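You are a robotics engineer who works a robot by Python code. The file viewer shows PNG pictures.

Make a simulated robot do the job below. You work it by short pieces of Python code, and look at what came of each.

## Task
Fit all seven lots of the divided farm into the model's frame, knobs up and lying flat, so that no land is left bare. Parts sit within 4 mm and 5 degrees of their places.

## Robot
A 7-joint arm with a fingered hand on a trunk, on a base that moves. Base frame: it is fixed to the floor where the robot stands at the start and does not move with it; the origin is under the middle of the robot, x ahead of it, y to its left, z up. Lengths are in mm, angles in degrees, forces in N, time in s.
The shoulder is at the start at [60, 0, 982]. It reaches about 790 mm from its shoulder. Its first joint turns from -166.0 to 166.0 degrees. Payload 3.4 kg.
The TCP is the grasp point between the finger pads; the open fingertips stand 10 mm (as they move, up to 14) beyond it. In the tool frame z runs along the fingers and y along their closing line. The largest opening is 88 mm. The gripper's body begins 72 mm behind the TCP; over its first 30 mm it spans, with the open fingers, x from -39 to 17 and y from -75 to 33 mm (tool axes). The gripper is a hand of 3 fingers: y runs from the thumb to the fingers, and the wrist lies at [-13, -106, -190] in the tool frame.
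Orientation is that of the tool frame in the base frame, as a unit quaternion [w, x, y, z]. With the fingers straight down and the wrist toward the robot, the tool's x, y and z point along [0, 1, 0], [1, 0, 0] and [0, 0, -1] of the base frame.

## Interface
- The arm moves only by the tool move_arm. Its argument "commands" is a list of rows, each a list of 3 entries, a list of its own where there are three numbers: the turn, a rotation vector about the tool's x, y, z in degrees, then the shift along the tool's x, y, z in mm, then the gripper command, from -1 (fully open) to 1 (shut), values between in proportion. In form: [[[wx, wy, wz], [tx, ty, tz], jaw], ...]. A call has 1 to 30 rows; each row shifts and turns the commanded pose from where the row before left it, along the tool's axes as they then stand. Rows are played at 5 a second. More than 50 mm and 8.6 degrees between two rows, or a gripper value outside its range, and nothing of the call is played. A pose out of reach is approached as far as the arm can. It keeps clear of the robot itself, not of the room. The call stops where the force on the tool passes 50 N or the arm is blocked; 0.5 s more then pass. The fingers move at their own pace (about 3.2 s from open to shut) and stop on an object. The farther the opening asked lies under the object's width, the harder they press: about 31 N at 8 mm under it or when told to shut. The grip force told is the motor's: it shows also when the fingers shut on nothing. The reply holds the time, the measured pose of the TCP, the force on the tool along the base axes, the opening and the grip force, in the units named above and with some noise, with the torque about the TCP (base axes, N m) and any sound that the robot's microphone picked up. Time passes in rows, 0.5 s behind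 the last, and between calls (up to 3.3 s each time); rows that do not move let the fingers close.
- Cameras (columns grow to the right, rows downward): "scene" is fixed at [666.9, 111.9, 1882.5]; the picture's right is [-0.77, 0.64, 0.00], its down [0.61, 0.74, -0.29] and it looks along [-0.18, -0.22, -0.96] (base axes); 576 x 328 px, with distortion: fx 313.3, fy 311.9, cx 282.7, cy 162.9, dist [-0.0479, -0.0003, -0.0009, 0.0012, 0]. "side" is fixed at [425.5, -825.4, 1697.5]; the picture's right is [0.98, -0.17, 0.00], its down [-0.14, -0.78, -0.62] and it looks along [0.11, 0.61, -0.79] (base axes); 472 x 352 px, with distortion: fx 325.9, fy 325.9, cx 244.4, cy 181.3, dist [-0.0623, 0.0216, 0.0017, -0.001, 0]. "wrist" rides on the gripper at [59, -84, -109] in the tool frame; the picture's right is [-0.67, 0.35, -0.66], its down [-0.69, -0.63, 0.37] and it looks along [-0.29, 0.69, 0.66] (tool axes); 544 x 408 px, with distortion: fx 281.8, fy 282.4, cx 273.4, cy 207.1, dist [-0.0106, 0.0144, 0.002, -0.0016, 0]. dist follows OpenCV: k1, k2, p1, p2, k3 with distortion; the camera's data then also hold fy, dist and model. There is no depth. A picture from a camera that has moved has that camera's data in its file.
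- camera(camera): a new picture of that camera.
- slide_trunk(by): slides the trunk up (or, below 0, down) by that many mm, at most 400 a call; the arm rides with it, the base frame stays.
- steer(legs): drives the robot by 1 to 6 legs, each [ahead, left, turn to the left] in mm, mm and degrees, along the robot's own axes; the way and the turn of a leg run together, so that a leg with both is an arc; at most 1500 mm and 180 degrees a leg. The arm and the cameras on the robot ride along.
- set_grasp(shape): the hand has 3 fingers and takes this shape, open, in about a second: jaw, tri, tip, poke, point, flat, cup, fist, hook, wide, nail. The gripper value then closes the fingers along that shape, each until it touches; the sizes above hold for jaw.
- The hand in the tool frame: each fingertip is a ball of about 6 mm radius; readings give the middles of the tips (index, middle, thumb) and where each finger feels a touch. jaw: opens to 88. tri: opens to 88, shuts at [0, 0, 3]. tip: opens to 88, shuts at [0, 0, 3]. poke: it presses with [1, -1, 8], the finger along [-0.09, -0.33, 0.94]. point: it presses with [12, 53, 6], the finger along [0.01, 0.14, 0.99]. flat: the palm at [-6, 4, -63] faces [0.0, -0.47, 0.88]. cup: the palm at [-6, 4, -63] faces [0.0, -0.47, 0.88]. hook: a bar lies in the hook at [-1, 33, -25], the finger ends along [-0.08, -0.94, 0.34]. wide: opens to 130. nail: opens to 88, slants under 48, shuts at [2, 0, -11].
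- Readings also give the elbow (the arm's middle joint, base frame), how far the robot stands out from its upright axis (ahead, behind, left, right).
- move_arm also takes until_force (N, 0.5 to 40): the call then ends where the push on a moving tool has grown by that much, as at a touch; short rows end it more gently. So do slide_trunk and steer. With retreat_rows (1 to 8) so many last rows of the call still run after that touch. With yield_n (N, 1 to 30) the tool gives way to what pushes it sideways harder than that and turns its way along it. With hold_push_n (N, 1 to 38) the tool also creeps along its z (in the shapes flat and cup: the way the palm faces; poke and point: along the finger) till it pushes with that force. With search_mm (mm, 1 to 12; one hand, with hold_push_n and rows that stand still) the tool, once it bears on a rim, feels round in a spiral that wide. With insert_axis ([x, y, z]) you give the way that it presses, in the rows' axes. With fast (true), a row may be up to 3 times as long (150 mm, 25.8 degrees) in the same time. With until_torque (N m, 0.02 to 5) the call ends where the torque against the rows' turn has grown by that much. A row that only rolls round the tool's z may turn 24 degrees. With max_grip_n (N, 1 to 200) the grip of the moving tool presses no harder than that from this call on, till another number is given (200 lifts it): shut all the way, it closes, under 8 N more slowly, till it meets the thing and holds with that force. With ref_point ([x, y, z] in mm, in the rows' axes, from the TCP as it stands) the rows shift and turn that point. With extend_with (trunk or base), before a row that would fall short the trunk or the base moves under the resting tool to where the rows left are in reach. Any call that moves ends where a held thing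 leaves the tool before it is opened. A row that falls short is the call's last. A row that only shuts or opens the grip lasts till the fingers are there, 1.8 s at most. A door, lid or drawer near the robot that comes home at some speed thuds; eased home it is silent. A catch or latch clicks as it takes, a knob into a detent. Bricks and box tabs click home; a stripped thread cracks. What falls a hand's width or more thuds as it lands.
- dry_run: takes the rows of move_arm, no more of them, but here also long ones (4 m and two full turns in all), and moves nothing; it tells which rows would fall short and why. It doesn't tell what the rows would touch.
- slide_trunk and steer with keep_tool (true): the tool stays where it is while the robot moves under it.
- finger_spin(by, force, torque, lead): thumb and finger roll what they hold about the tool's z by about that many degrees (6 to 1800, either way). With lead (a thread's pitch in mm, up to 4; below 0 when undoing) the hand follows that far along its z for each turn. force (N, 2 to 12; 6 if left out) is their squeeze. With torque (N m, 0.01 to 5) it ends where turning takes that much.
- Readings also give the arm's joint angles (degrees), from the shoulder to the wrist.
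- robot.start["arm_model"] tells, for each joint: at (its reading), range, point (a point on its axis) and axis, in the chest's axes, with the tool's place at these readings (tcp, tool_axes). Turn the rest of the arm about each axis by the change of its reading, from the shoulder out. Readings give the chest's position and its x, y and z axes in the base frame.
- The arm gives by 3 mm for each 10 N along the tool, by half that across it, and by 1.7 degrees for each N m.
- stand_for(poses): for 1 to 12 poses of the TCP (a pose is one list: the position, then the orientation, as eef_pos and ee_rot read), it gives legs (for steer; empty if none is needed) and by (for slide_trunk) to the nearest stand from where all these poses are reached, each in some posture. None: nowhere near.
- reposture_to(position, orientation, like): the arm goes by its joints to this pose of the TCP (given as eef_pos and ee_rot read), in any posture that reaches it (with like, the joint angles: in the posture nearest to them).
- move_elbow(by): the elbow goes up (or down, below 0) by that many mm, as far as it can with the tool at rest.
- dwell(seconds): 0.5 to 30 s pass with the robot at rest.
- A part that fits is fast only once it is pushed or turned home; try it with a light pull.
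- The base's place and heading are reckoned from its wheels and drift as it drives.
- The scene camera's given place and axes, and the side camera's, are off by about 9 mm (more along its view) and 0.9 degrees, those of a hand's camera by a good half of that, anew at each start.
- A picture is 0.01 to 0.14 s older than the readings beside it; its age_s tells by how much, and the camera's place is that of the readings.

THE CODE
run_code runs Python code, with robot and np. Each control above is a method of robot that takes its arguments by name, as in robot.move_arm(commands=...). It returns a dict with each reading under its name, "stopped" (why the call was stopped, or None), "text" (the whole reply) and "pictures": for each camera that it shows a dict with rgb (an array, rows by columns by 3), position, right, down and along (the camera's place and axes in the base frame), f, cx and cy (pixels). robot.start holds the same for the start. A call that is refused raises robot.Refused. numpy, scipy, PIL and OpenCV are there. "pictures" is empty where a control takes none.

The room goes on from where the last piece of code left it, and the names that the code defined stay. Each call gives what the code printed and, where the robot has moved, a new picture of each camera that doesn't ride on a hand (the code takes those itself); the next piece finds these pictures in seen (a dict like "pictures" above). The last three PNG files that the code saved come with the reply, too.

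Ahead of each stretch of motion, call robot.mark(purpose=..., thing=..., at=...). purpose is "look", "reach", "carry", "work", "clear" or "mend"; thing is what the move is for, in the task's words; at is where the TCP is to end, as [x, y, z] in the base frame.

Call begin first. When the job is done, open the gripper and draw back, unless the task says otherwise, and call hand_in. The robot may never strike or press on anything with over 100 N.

Request:
begin()

```text
The code runs in /workdir/runs/start0.
time: 0.0
eef_pos: [360.3, -179.9, 1182.6]
ee_rot: [0.0, 0.707, 0.707, 0.0]
contact_force: [0.1, -0.6, -0.2]
moment: [0.04, 0.0, 0.01]
width: 87.5
gripper_force: 0.1
shape: jaw
fingertips: [[5.0, 48.9, 2.3], [-9.3, 49.6, 2.2], [0.2, -50.3, 1.3]]
joint angles: [30.2, -10.1, -11.7, 81.9, 22.2, 79.9, -40.6]
elbow: [45.8, 0.5, 1246.0]
trunk travel left (down, up): [-455.0, 135.0]
robot x, y, heading: [-0.3, -2.5, 0.1]
stands out: [424.0, 245.0, 240.0, 242.0]
chest position: [-1.6, -0.3, 982.1]
chest axes: [[1.0, 0.0, 0.0007], [0.0, 1.0, -0.0003], [-0.0007, 0.0003, 1.0]]
at 0 s; pictures: scene, side
```

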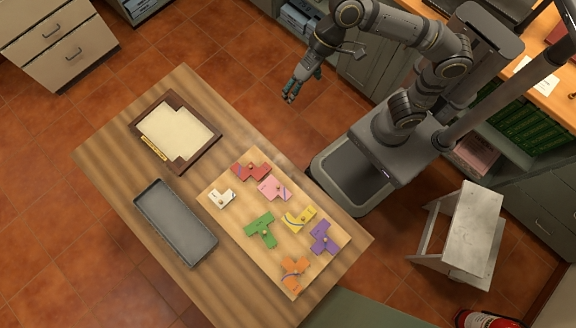

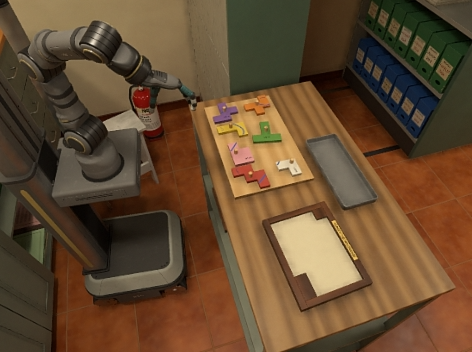

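```python
import cv2, numpy as np
from PIL import Image
print(robot.start.keys())
for k,v in robot.start.items():
    if k not in('pictures','text'): print(k,v)
P=robot.start['pictures']
for n,p in P.items():
    print(n,{k:v for k,v in p.items() if k!='rgb'})
def up(img,box,s,name):
    x0,y0,x1,y1=box
    im=cv2.resize(img[y0:y1,x0:x1],None,fx=s,fy=s,interpolation=cv2.INTER_CUBIC)
    Image.fromarray(im).save(name)
up(P['scene']['rgb'],(110,70,370,320),5,'a.png')
up(P['side']['rgb'],(190,70,400,330),5,'b.png')
w=robot.camera(camera='wrist')
print(w['text'])
Image.fromarray(w['pictures']['wrist']['rgb']).save('c.png')
```

```text
dict_keys(['stopped', 'text', 'time', 'eef_pos', 'ee_rot', 'contact_force', 'moment', 'width', 'gripper_force', 'shape', 'fingertips', 'joint angles', 'elbow', 'trunk travel left (down, up)', 'robot x, y, heading', 'stands out', 'chest position', 'chest axes', 'pictures', 'arm_model'])
stopped None
time 0.0
eef_pos [360.3, -179.9, 1182.6]
ee_rot [0.0, 0.707, 0.707, 0.0]
contact_force [0.1, -0.6, -0.2]
moment [0.04, 0.0, 0.01]
width 87.5
gripper_force 0.1
shape jaw
fingertips [[5.0, 48.9, 2.3], [-9.3, 49.6, 2.2], [0.2, -50.3, 1.3]]
joint angles [30.2, -10.1, -11.7, 81.9, 22.2, 79.9, -40.6]
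elbow [45.8, 0.5, 1246.0]
trunk travel left (down, up) [-455.0, 135.0]
robot x, y, heading [-0.3, -2.5, 0.1]
stands out [424.0, 245.0, 240.0, 242.0]
chest position [-1.6, -0.3, 982.1]
chest axes [[1.0, 0.0, 0.0007], [0.0, 1.0, -0.0003], [-0.0007, 0.0003, 1.0]]
arm_model {'at': [30.18, -10.07, -11.72, 81.85, 22.2, 79.87, -40.64], 'range': [[-164.0, 164.0], [-84.0, 118.0], [-147.0, 147.0], [2.0, 147.0], [-164.0, 164.0], [-115.0, 115.0], [-172.0, 172.0]], 'point': [[60.6, -0.3, -153.2], [60.7, -0.3, 0.3], [48.9, 6.5, 77.2], [46.5, -0.1, 262.6], [107.7, -57.7, 325.8], [256.1, -193.1, 390.9], [298.2, -193.1, 335.0]], 'axis': [[-0.0007, 0.0003, -1.0], [0.5027, 0.8644, -0.0001], [-0.1505, 0.0876, 0.9847], [0.6652, 0.7459, 0.0353], [0.7027, -0.6412, 0.3084], [0.5204, 0.7587, 0.3919], [0.6013, 0.0002, -0.799]], 'slides': [False, False, False, False, False, False, False], 'tcp': [361.9, -180.4, 201.0], 'tool_axes': [[0.0, 1.0, 0.0003], [1.0, 0.0, -0.0006], [-0.0006, 0.0003, -1.0]]}
scene {'position': array([ 666.9,  111.9, 1882.5]), 'right': array([-0.7698,  0.6383,  0.    ]), 'down': array([ 0.6118,  0.7378, -0.2854]), 'along': array([-0.1821, -0.2197, -0.9584]), 'f': 313.3, 'cx': 282.7, 'cy': 162.9, 'fy': 311.9, 'dist': array([-0.0479, -0.0003, -0.0009,  0.0012,  0.    ]), 'model': 'radial', 'age_s': 0.1}
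wrist {'position': array([ 276.3, -121.8, 1291.9]), 'right': array([ 0.3472, -0.6703,  0.6559]), 'down': array([-0.6298, -0.6848, -0.3664]), 'along': array([ 0.6948, -0.2858, -0.66  ]), 'f': 281.8, 'cx': 273.4, 'cy': 207.1, 'fy': 282.4, 'dist': array([-0.0106,  0.0144,  0.002 , -0.0016,  0.    ]), 'model': 'radial', 'age_s': 0.081}
side {'position': array([ 425.5, -825.4, 1697.5]), 'right': array([ 0.9847, -0.1745,  0.    ]), 'down': array([-0.1375, -0.776 , -0.6155]), 'along': array([ 0.1074,  0.6061, -0.7881]), 'f': 325.9, 'cx': 244.4, 'cy': 181.3, 'fy': 325.9, 'dist': array([-0.0623,  0.0216,  0.0017, -0.001 ,  0.    ]), 'model': 'radial', 'age_s': 0.09}
taken
at 0 s; pictures: a.png, b.png, c.png
```

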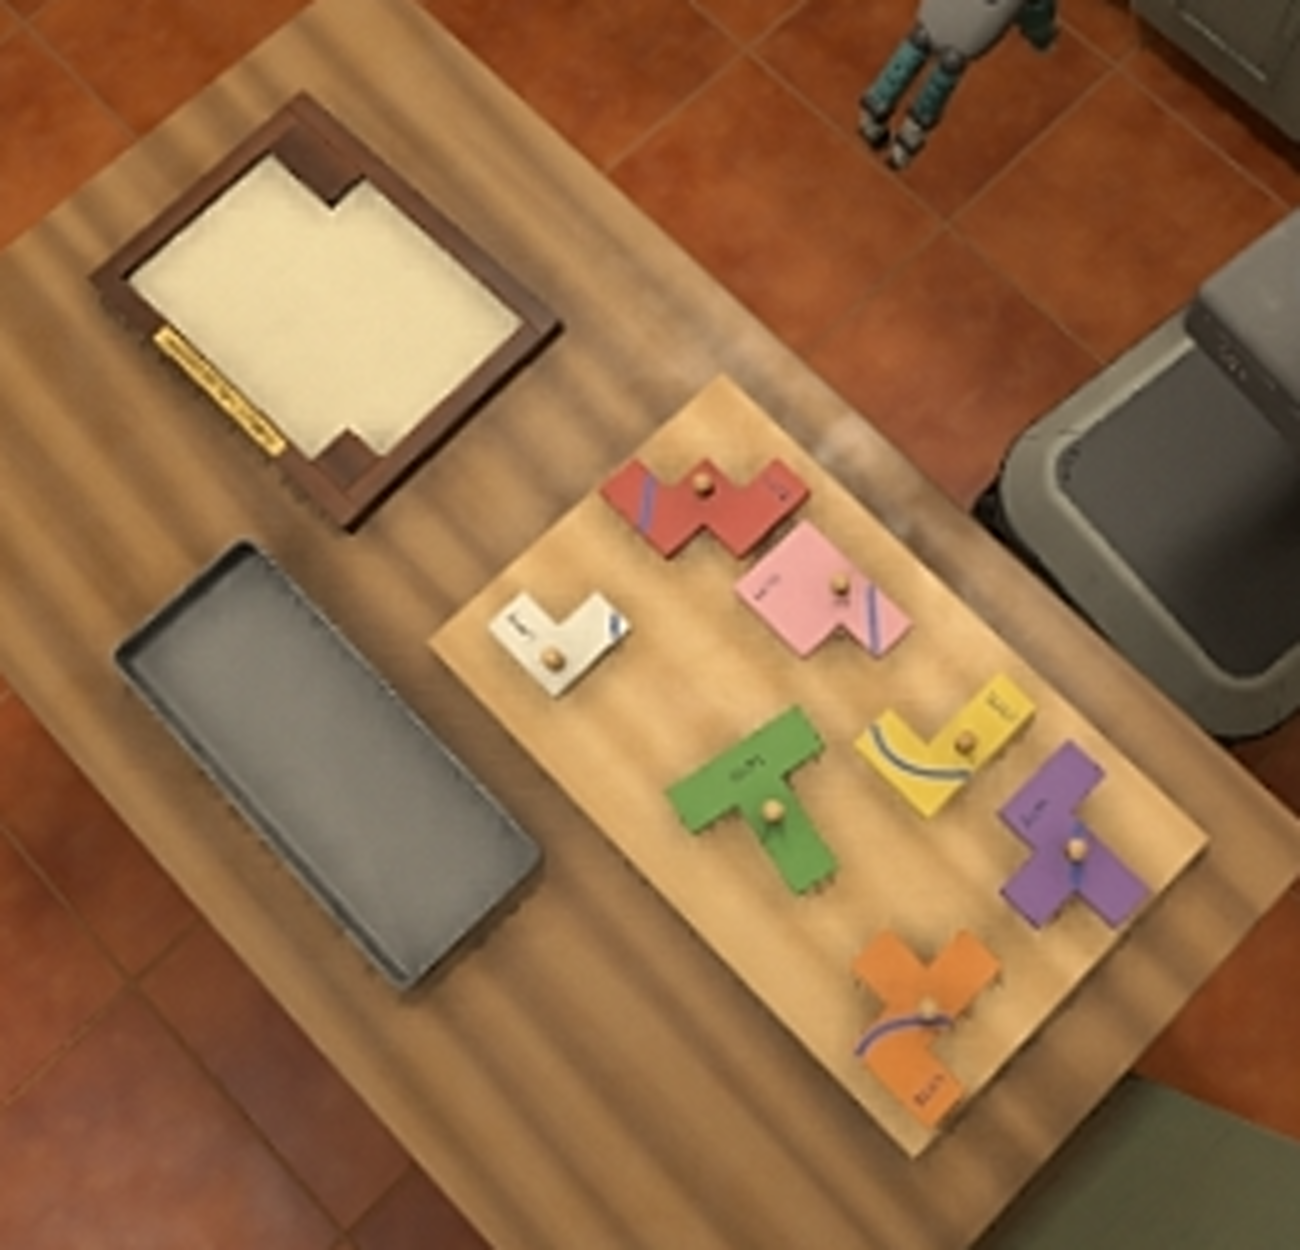

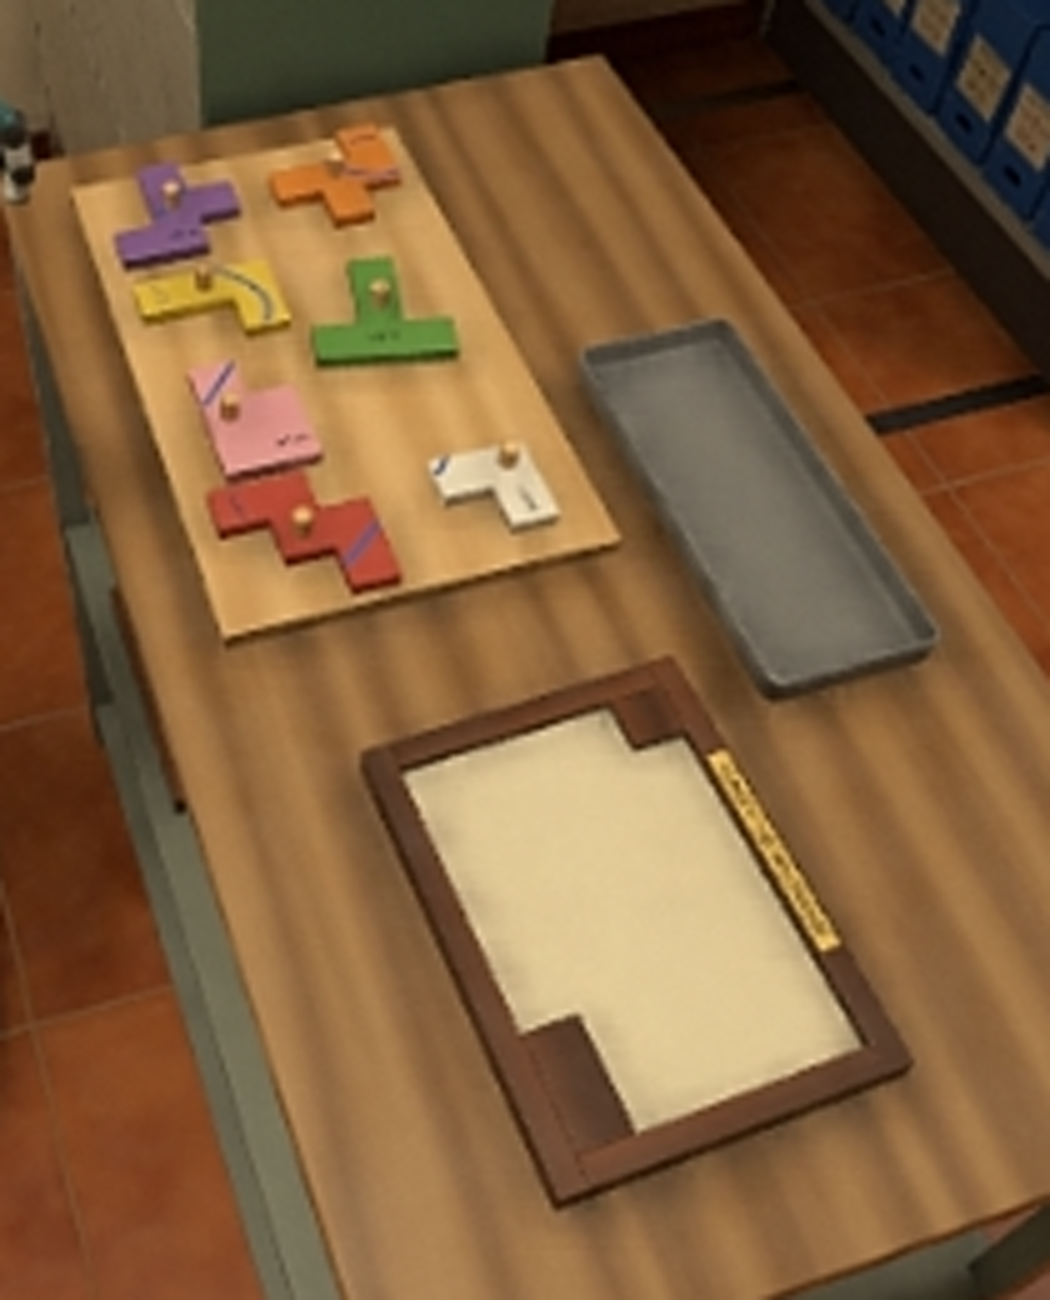

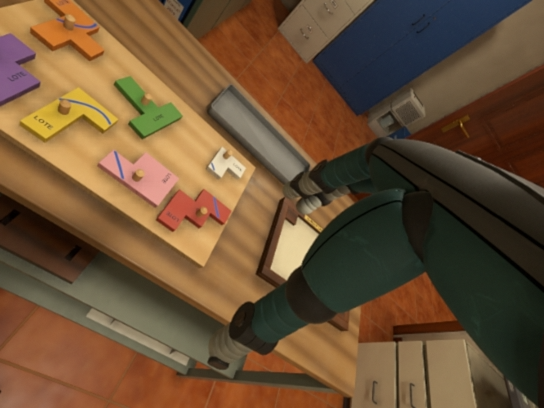

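```python
def avgpic(name,n=8):
    acc=None
    for i in range(n):
        r=robot.camera(camera=name); p=r['pictures'][name]
        acc=p['rgb'].astype(np.float32) if acc is None else acc+p['rgb']
    p=dict(p); p['rgb']=np.clip(acc/n+0.5,0,255).astype(np.uint8); p['rgbf']=acc/n
    return p,r
S0,r=avgpic('scene'); D0,r=avgpic('side'); W0,r=avgpic('wrist')
print(r['text'], r.keys())
print({k:v for k,v in W0.items() if not k.startswith('rgb')})
up(S0['rgb'],(190,135,360,310),7,'a.png')
up(D0['rgb'],(195,85,325,205),9,'b.png')
up(W0['rgb'],(0,0,340,300),4,'c.png')
```

```text
taken dict_keys(['stopped', 'text', 'taken', 'pictures'])
{'position': array([ 276.3, -121.8, 1291.9]), 'right': array([ 0.3472, -0.6703,  0.6559]), 'down': array([-0.6298, -0.6848, -0.3664]), 'along': array([ 0.6948, -0.2858, -0.66  ]), 'f': 281.8, 'cx': 273.4, 'cy': 207.1, 'fy': 282.4, 'dist': array([-0.0106,  0.0144,  0.002 , -0.0016,  0.    ]), 'model': 'radial', 'age_s': 0.081}
at 0 s; pictures: a.png, b.png, c.png
```

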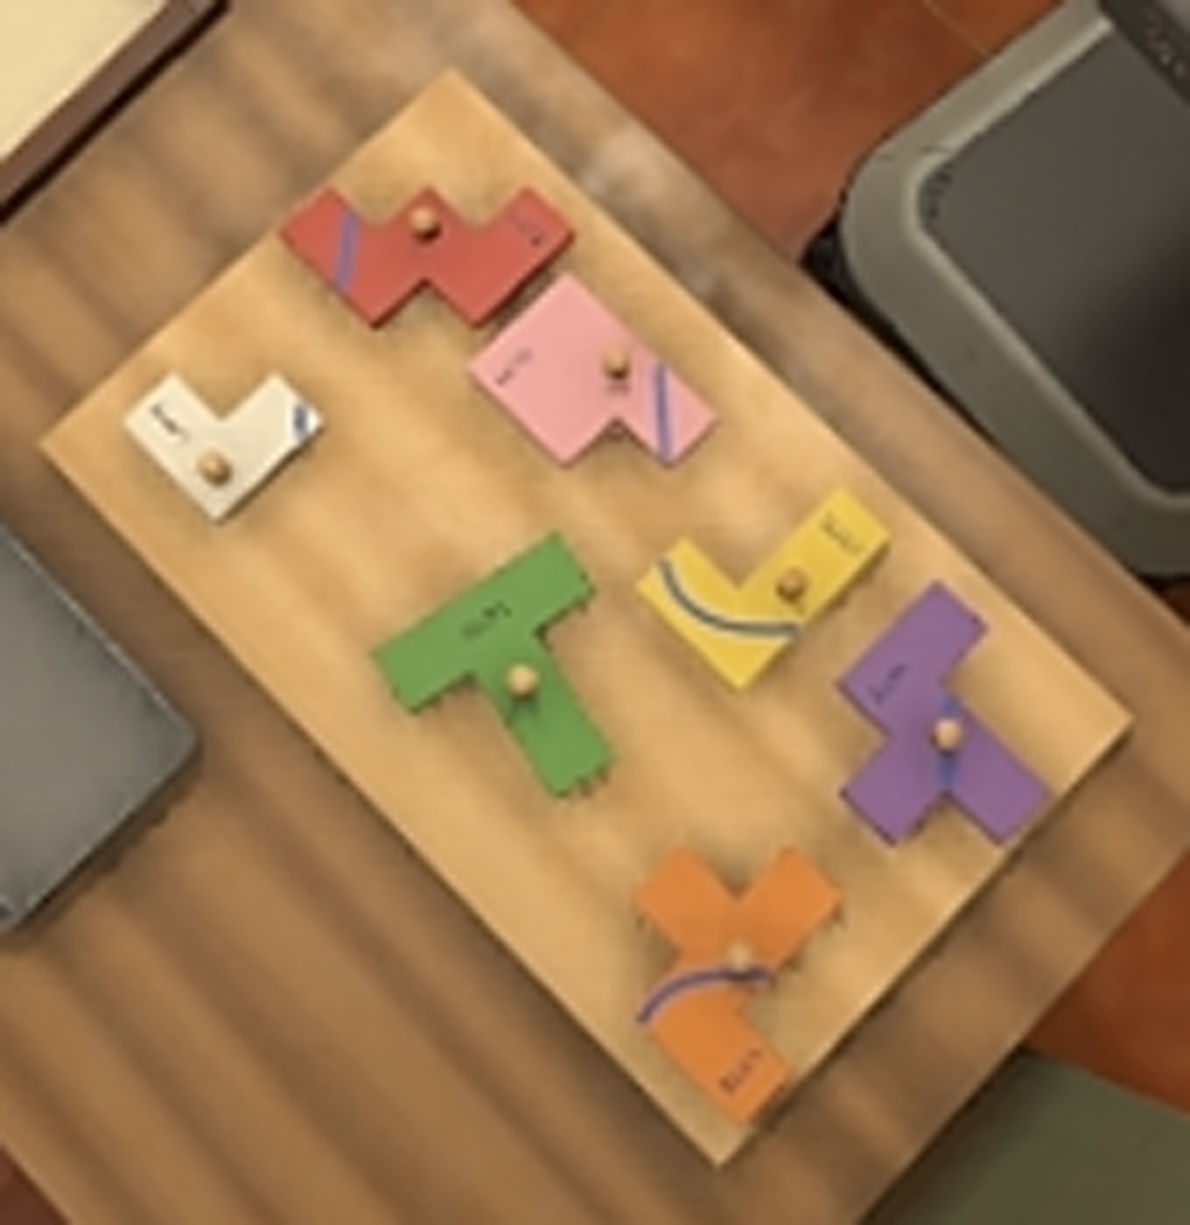

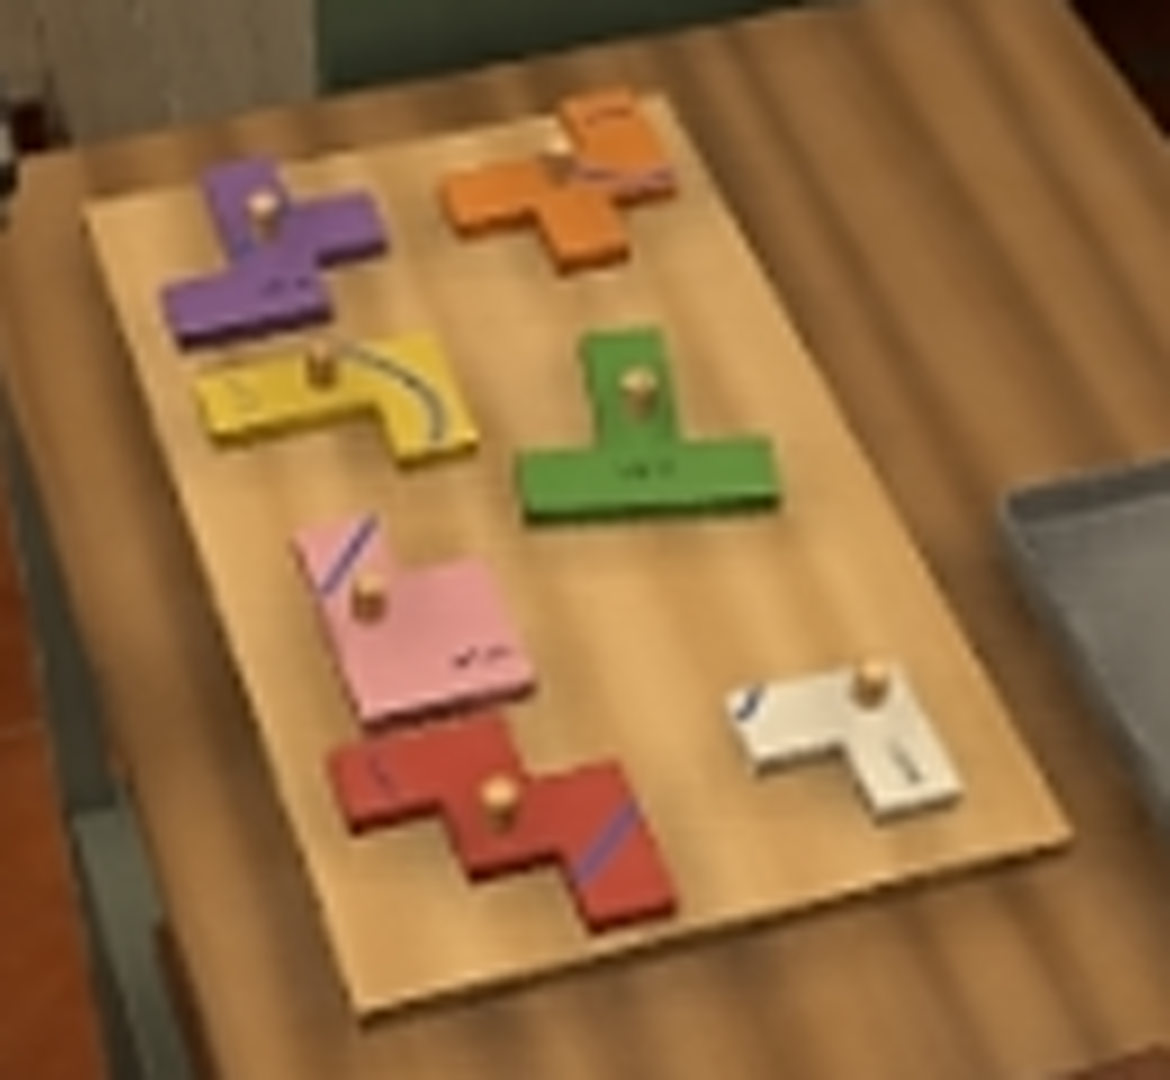

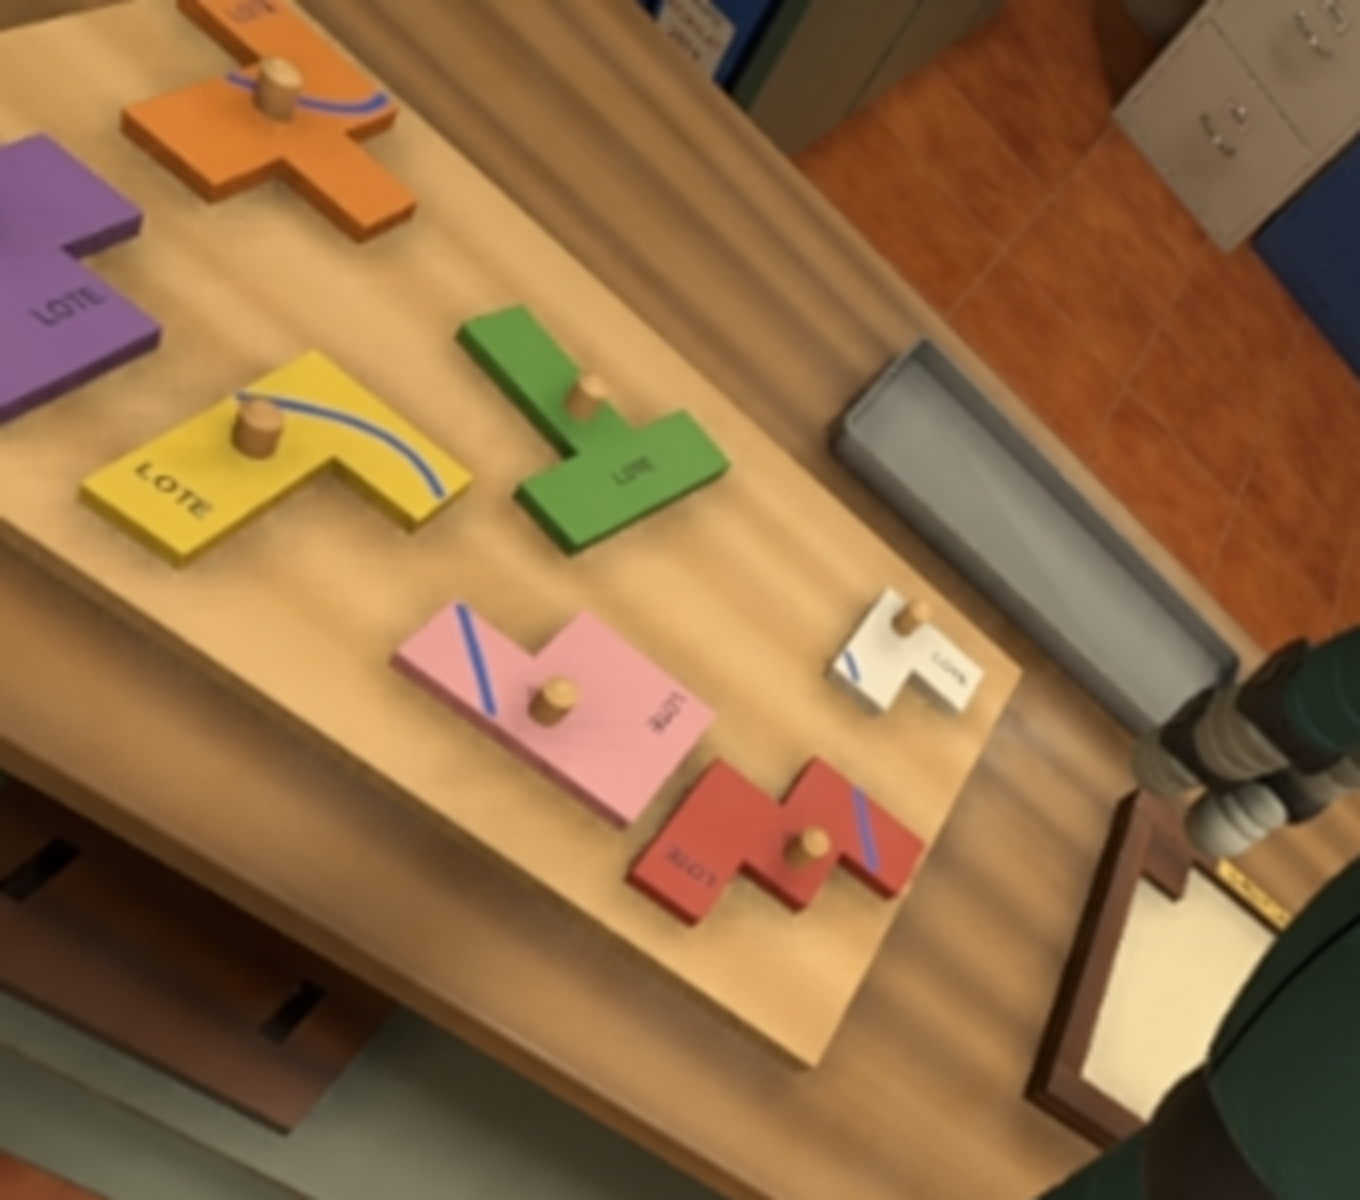

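```python
from scipy.spatial.transform import Rotation as Rot
from scipy.optimize import least_squares
class Cam:
    def __init__(s,p,d=None):
        s.img=p['rgb']; s.p=p
        R=np.array([p['right'],p['down'],p['along']]).T
        u,_,vt=np.linalg.svd(R); s.R=u@vt; s.t=np.array(p['position'],float)
        s.K=np.array([[p['f'],0,p['cx']],[0,p['fy'],p['cy']],[0,0,1.]]); s.dist=np.array(p['dist'],float)
        if d is not None:
            s.t=s.t+s.R@np.array(d[:3]); s.R=s.R@Rot.from_rotvec(np.radians(d[3:6])).as_matrix()
    def proj(s,X):
        X=np.asarray(X,float); c=(X-s.t)@s.R
        x=c[...,0]/c[...,2]; y=c[...,1]/c[...,2]; r2=x*x+y*y; k1,k2,p1,p2,k3=s.dist
        g=1+k1*r2+k2*r2*r2
        xd=x*g+2*p1*x*y+p2*(r2+2*x*x); yd=y*g+p1*(r2+2*y*y)+2*p2*x*y
        return np.stack([xd*s.K[0,0]+s.K[0,2],yd*s.K[1,1]+s.K[1,2]],-1)
    def ray(s,uv):
        n=cv2.undistortPoints(np.array(uv,float).reshape(-1,1,2),s.K,s.dist).reshape(-1,2)
        d=np.c_[n,np.ones(len(n))]@s.R.T
        return d/np.linalg.norm(d,axis=1,keepdims=True)
    def plane(s,uv,z):
        d=s.ray(uv); return s.t+d*((z-s.t[2])/d[:,2])[:,None]
    def ortho(s,x0,x1,y0,y1,z,res):
        # picture: up=+x, left=+y
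        xs=np.arange(x1,x0,-res); ys=np.arange(y1,y0,-res)
        X=np.stack(list(np.meshgrid(xs,ys,indexing='ij'))+[np.full((len(xs),len(ys)),z)],-1)
        uv=s.proj(X).astype(np.float32)
        uv[((X-s.t)@s.R)[...,2]<10]=-100
        return cv2.remap(s.img,uv[...,0],uv[...,1],cv2.INTER_CUBIC)
def tri(obs):
    A=np.zeros((3,3));b=np.zeros(3)
    for c,uv in obs:
        d=c.ray(uv)[0];M=np.eye(3)-np.outer(d,d);A+=M;b+=M@c.t
    return np.linalg.solve(A,b)
def px(box,s):return lambda u,v:np.array([box[0]+(u+.5)/s-.5,box[1]+(v+.5)/s-.5])
fs=px((190,135),7);fd=px((195,85),9);fw=px((0,0),4)
pts={'b1':(fs(452,65),fd(358,1013),fw(815,1066)),
'b2':(fs(38,443),fd(1073,833),fw(1022,670)),
'b3':(fs(720,1167),fd(665,93),None),
'b4':(fs(1132,718),fd(83,207),None),
'kred':(fs(425,221),fd(499,792),fw(815,842)),
'kpink':(fs(616,362),fd(368,588),fw(560,692)),
'kwhite':(fs(212,466),fd(873,672),fw(917,610)),
'kgreen':(fs(521,680),fd(639,381),fw(593,386)),
'kyellow':(fs(791,583),fd(320,355),fw(260,415)),
'korange':(fs(738,958),fd(557,150),fw(280,73)),
'kpurple':(fs(947,733),fd(263,204),None),
'g1':(fs(555,532),fd(521,508),fw(572,541)),
'g2':(fs(371,655),fd(783,493),fw(730,460)),
'p1':(fs(567,272),fd(360,714),fw(630,818)),
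'p2':(fs(468,370),fd(536,678),fw(715,713)),
'y1':(fs(842,487),fd(213,434),fw(180,555)),
}
cs=[Cam(S0),Cam(D0),Cam(W0)]
for k,o in pts.items():
    ob=[(c,u) for c,u in zip(cs,o) if u is not None]
    X=tri(ob); print(k,X.round(1),[ (c.proj(X)-u).round(1) for c,u in ob])
def res(v):
    c=[Cam(S0,v[0:6]),Cam(D0,v[6:12]),Cam(W0,v[12:18])]
    X=v[18:].reshape(-1,3); r=[]
    for x,o in zip(X,pts.values()):
        for cc,u in zip(c,o):
            if u is not None: r+=list((cc.proj(x)-u)/0.4)
    r+=list(v[0:6]/[5,5,8,.55,.55,.55])+list(v[6:12]/[5,5,8,.55,.55,.55])+list(v[12:18]/[3,3,4,.3,.3,.3])
    r+=list((X[:4,2]-X[:4,2].mean())/.5)+list((X[4:11,2]-X[4:11,2].mean())/.5)+list((X[11:,2]-X[11:,2].mean())/.5)
    return np.array(r)
v0=np.r_[np.zeros(18),np.concatenate([tri([(c,u) for c,u in zip(cs,o) if u is not None]) for o in pts.values()])]
sol=least_squares(res,v0);v=sol.x
print(v[:18].reshape(3,6).round(2),sol.cost)
for k,x in zip(pts,v[18:].reshape(-1,3)):print(k,x.round(1))
dS,dD,dW=v[0:6],v[6:12],v[12:18]
print(np.sqrt(np.diag(np.linalg.inv(sol.jac.T@sol.jac)))[:24].round(2))
```

```text
b1 [ 501.5 -241.8  864.4] [array([ 0.1, -1.5]), array([1.4, 0. ]), array([-2.6, -1. ])]
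b2 [ 768.6 -212.7  870.6] [array([ 0.7, -1.2]), array([1.4, 0. ]), array([-1.1, -0.8])]
b3 [722.4 236.2 868.4] [array([ 2.5, -1.3]), array([2.1, 0. ])]
b4 [453.9 210.6 859.7] [array([ 2.4, -1.4]), array([2.2, 0.4])]
kred [ 563.7 -177.7  894.8] [array([ 0.3, -1.7]), array([1.6, 0.1]), array([-2.7, -1.3])]
kpink [536.4 -67.8 890.9] [array([ 0.7, -1.7]), array([2.2, 0. ]), array([-3.2, -0.8])]
kwhite [ 710.1 -145.4  896.2] [array([ 0.8, -1.3]), array([ 1.7, -0.2]), array([-1.5, -0.5])]
kgreen [660.2  19.5 897.1] [array([ 1.3, -1.6]), array([2.1, 0.1]), array([-1.9, -1. ])]
kyellow [539.3  63.1 891.6] [array([ 1.5, -1.6]), array([ 2.5, -0. ]), array([-2.8, -0.3])]
korange [660.4 171.6 896. ] [array([ 2.1, -1.8]), array([ 2.7, -0.3]), array([-2.1, -0. ])]
kpurple [528.2 159.8 891.9] [array([ 2.3, -1.3]), array([2.1, 0.3])]
g1 [605.2 -24.  878.2] [array([ 1.6, -1.6]), array([2.4, 0.1]), array([-1.7, -0.6])]
g2 [706.5 -33.8 879.8] [array([ 1. , -1.3]), array([ 1.8, -0.1]), array([-1.5, -0.5])]
p1 [ 524.5 -118.7  877.6] [array([ 0.8, -1.7]), array([2.1, 0.2]), array([-2.6, -1.1])]
p2 [ 591.1 -111.8  877.1] [array([ 0.5, -1.6]), array([1.7, 0.2]), array([-2.5, -1.3])]
y1 [490.7  42.9 872.9] [array([ 1.1, -1.5]), array([2.2, 0.4]), array([-3.4, -1.3])]
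[[ 0.1  -3.34 -2.97  0.54  0.02 -0.76]
 [ 0.09 -0.24 -0.11 -0.11  0.2   0.48]
 [-0.79 -0.6   1.38 -0.26  0.02 -0.19]] 12.997317156203135
b1 [ 499.  -246.2  869.8]
b2 [ 766.6 -217.2  869.9]
b3 [718.8 228.8 869.9]
b4 [451.7 199.1 869.9]
kred [ 561.2 -182.9  897.9]
kpink [532.9 -73.9 897.6]
kwhite [ 707.3 -149.9  897.7]
kgreen [657.2  13.9 897.9]
kyellow [535.6  55.9 897.7]
korange [657.3 165.1 897.9]
kpurple [525.5 150.3 897.9]
g1 [601.9 -29.2 881. ]
g2 [703.3 -38.8 881. ]
p1 [ 521.9 -124.   881.1]
p2 [ 587.8 -117.5  880.9]
y1 [486.8  34.5 880.8]
[4.37 4.44 5.68 0.29 0.27 0.26 4.18 4.23 6.23 0.21 0.23 0.26 2.89 2.69
 3.35 0.23 0.22 0.21 3.51 3.24 5.37 4.82 3.62 5.4 ]
at 0 s; pictures: none, as the robot has not moved
```

```python
cS,cD,cW=Cam(S0,dS),Cam(D0,dD),Cam(W0,dW)
def grid(im,x0,x1,y0,y1,res,step=50):
    im=im.copy()
    for x in np.arange(np.ceil(x0/step)*step,x1,step):
        r=int((x1-x)/res); cv2.line(im,(0,r),(12,r),(255,255,255),1); cv2.putText(im,str(int(x)),(14,r+4),0,.45,(255,255,255),1)
    for y in np.arange(np.ceil(y0/step)*step,y1,step):
        c=int((y1-y)/res); cv2.line(im,(c,0),(c,12),(255,255,255),1); cv2.putText(im,str(int(y)),(c-14,26),0,.45,(255,255,255),1)
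    return im
B=(430,790,-270,250)
Image.fromarray(grid(cS.ortho(*B,881,.4),*B,.4)).save('a.png')
Image.fromarray(grid(cW.ortho(*B,881,.4),*B,.4)).save('b.png')
B=(500,820,-640,-280)
Image.fromarray(np.hstack([grid(c.ortho(*B,875,.4),*B,.4) for c in (cS,cD)])).save('c.png')
```

```text
at 0 s; pictures: a.png, b.png, c.png
```

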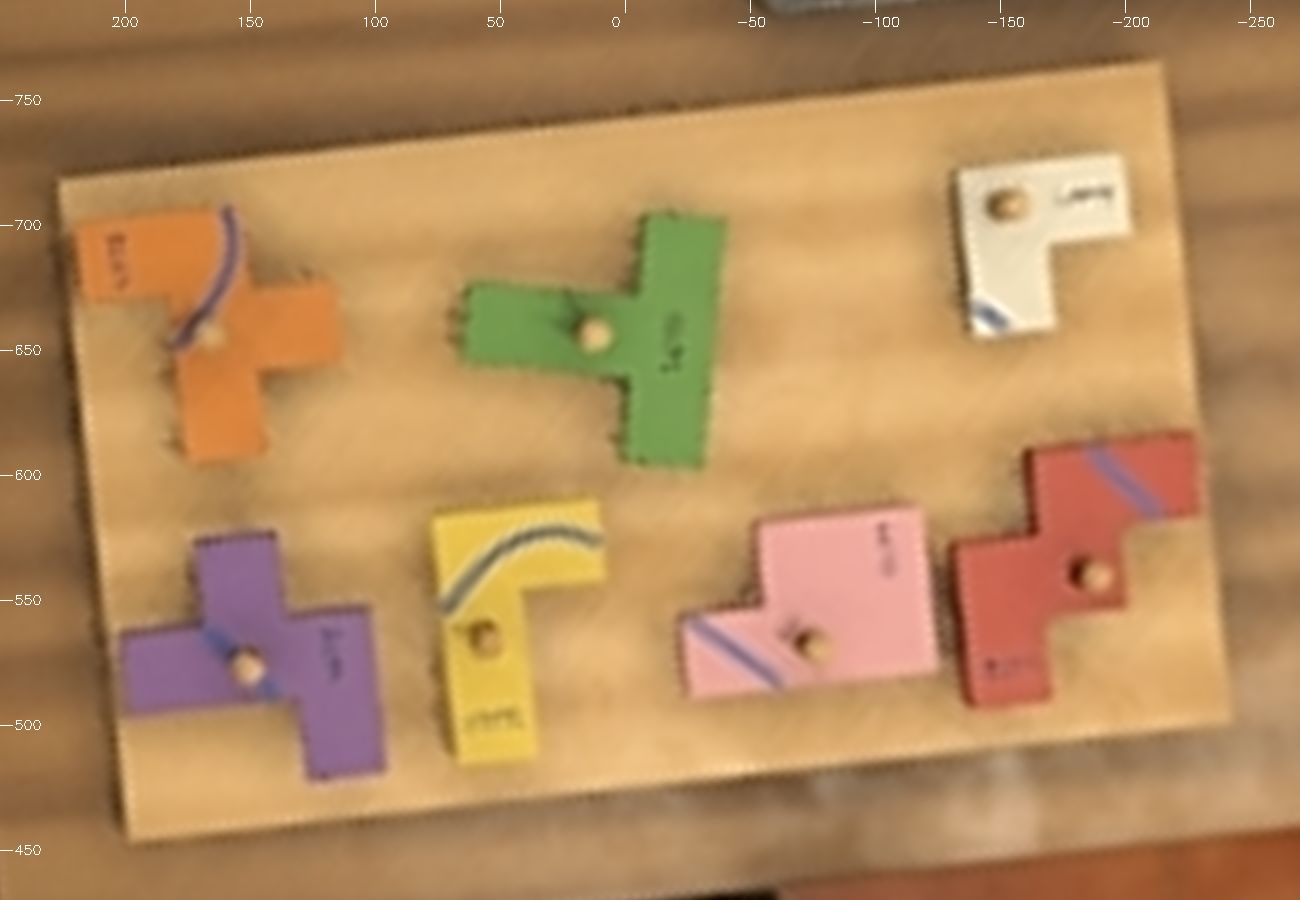

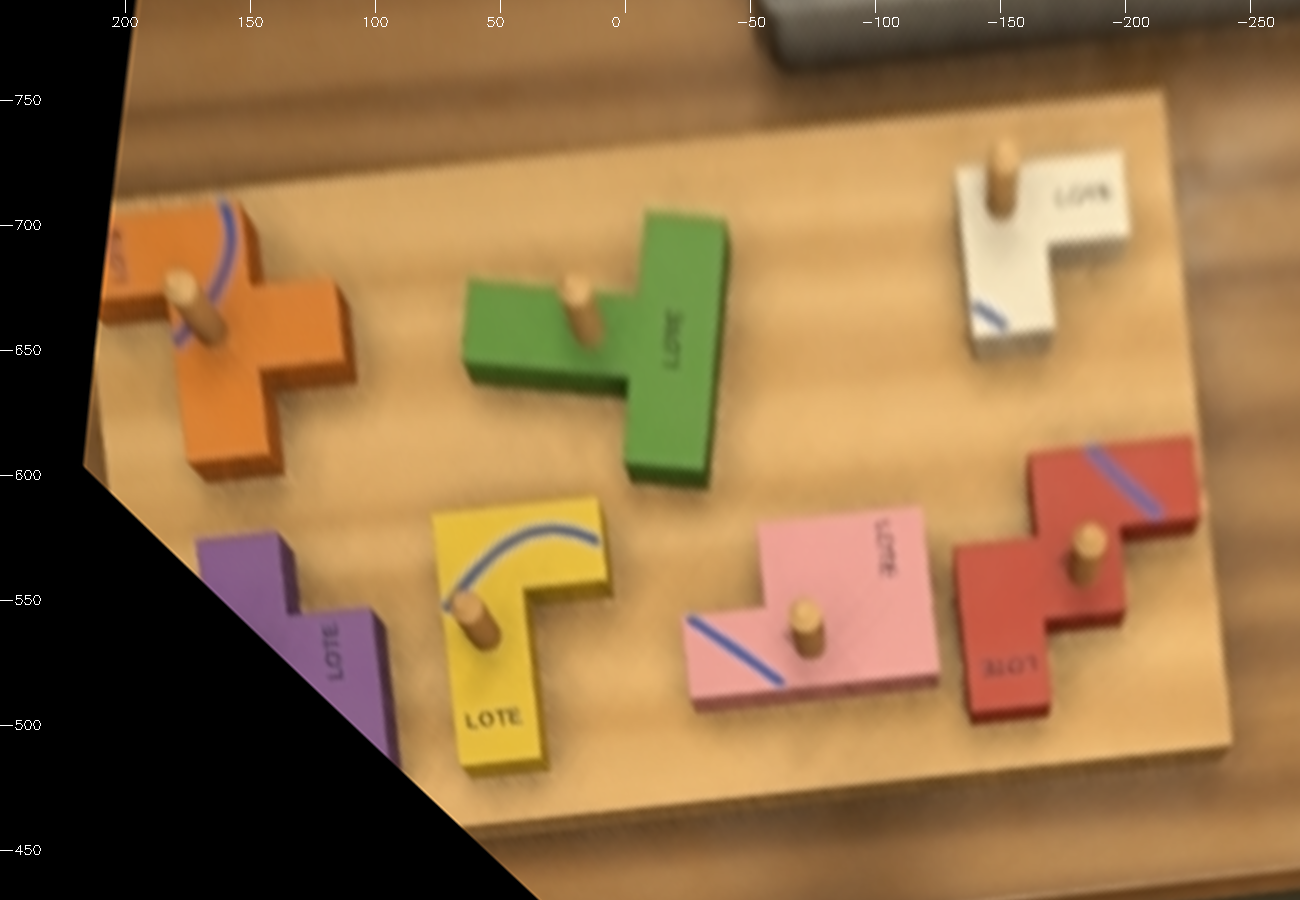

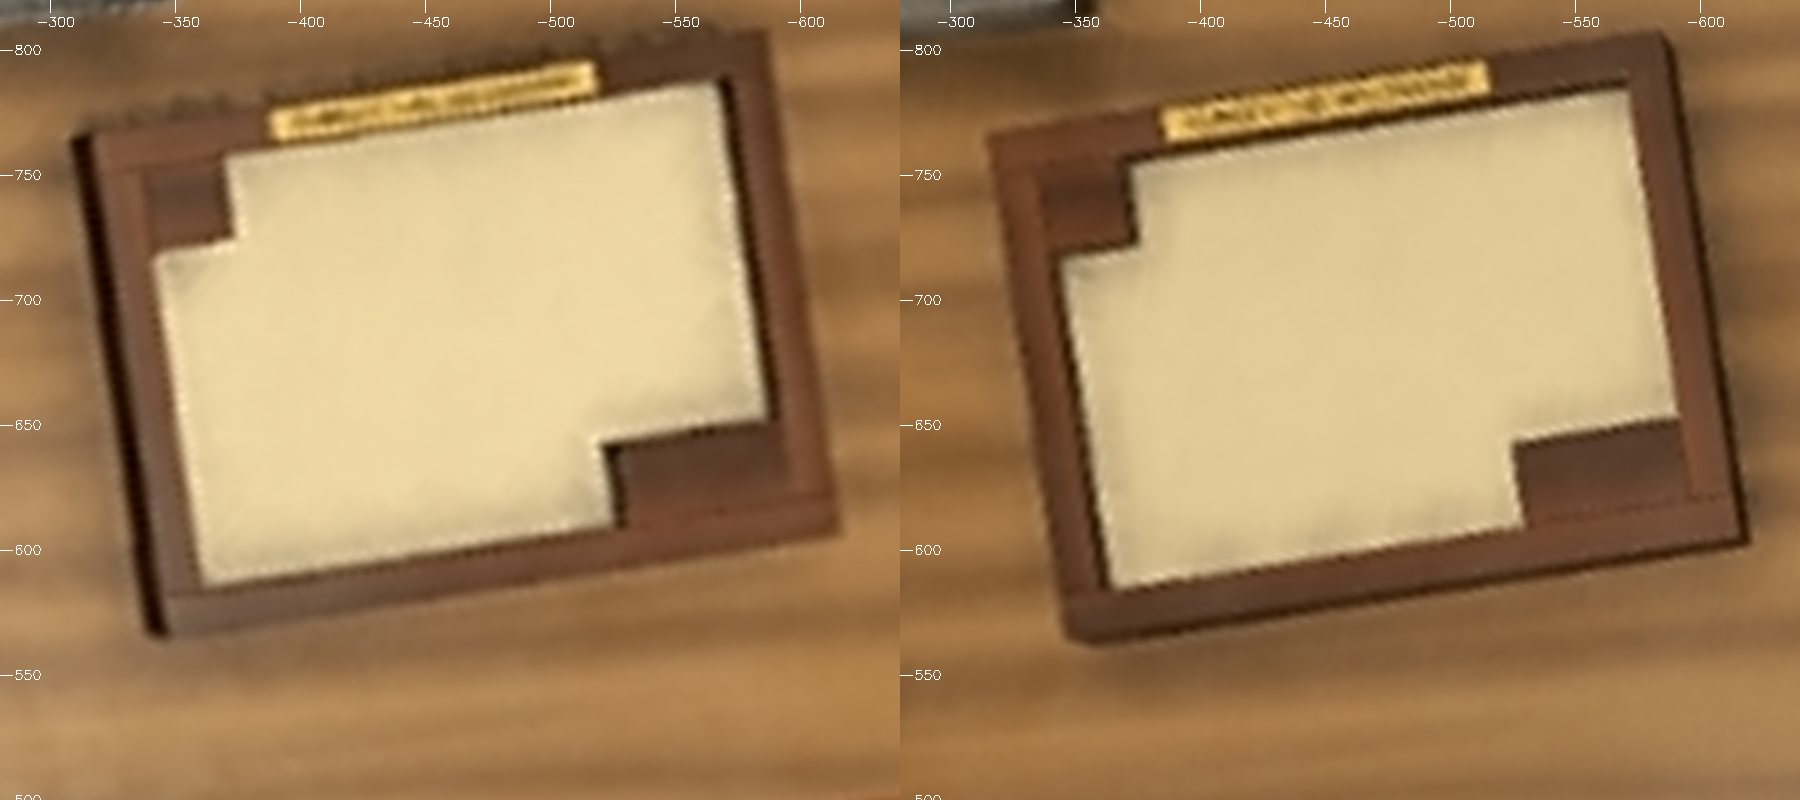

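```python
# cells as (col right, row down) relative to knob cell
raw={'orange':([(0,0),(1,0),(1,1),(2,1),(1,2)],(1,1)),'green':([(0,1),(1,1),(2,0),(2,1),(2,2)],(1,1)),
'white':([(0,0),(1,0),(0,1)],(0,0)),'purple':([(1,0),(0,1),(1,1),(2,1),(2,2)],(1,1)),
'yellow':([(0,0),(1,0),(0,1),(0,2)],(0,1)),'pink':([(1,0),(2,0),(0,1),(1,1),(2,1)],(1,1)),'red':([(1,0),(2,0),(0,1),(1,1),(0,2)],(1,1))}
cells={k:[(c-o[0],r-o[1]) for c,r in v] for k,(v,o) in raw.items()}
free={(c,r) for c in range(7) for r in range(5)}-{(0,0),(5,4),(6,4)}
def rotc(cl,k):
    for _ in range(k%4): cl=[(r,-c) for c,r in cl]  # ccw seen from above
    return cl
sols=[]
def rec(fr,left,pl):
    if not fr: sols.append(dict(pl));return
    t=min(fr)
    for n in left:
        for k in range(4):
            cl=rotc(cells[n],k); m=min(cl); o=(t[0]-m[0],t[1]-m[1])
            s={(c+o[0],r+o[1]) for c,r in cl}
            if s<=fr: rec(fr-s,left-{n},pl+[(n,(k,o))])
rec(free,set(cells),[])
L={'orange':'O','green':'G','white':'W','purple':'V','yellow':'Y','pink':'P','red':'R'}
for s in sols:
    g=[['.']*7 for _ in range(5)]
    for n,(k,o) in s.items():
        for c,r in rotc(cells[n],k): g[r+o[1]][c+o[0]]=L[n] if (c,r)==(0,0) else L[n].lower()
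    print(s);print('\n'.join(' '.join(x) for x in g))
```

```text
{'purple': (1, (1, 1)), 'pink': (3, (0, 3)), 'orange': (1, (3, 1)), 'red': (0, (3, 3)), 'white': (2, (4, 4)), 'green': (1, (5, 1)), 'yellow': (2, (6, 2))}
. v v o g g g
v V o O o G y
p v o r r g Y
P p r R w y y
p p r w W . .
at 0 s; pictures: none, as the robot has not moved
```

```python
SOL=sols[0]
up(S0['rgb'],(270,0,576,328),4,'a.png')
up(D0['rgb'],(0,0,290,352),4,'b.png')
up(W0['rgb'],(0,0,544,408),2.5,'c.png')
```

```text
at 0 s; pictures: a.png, b.png, c.png
```

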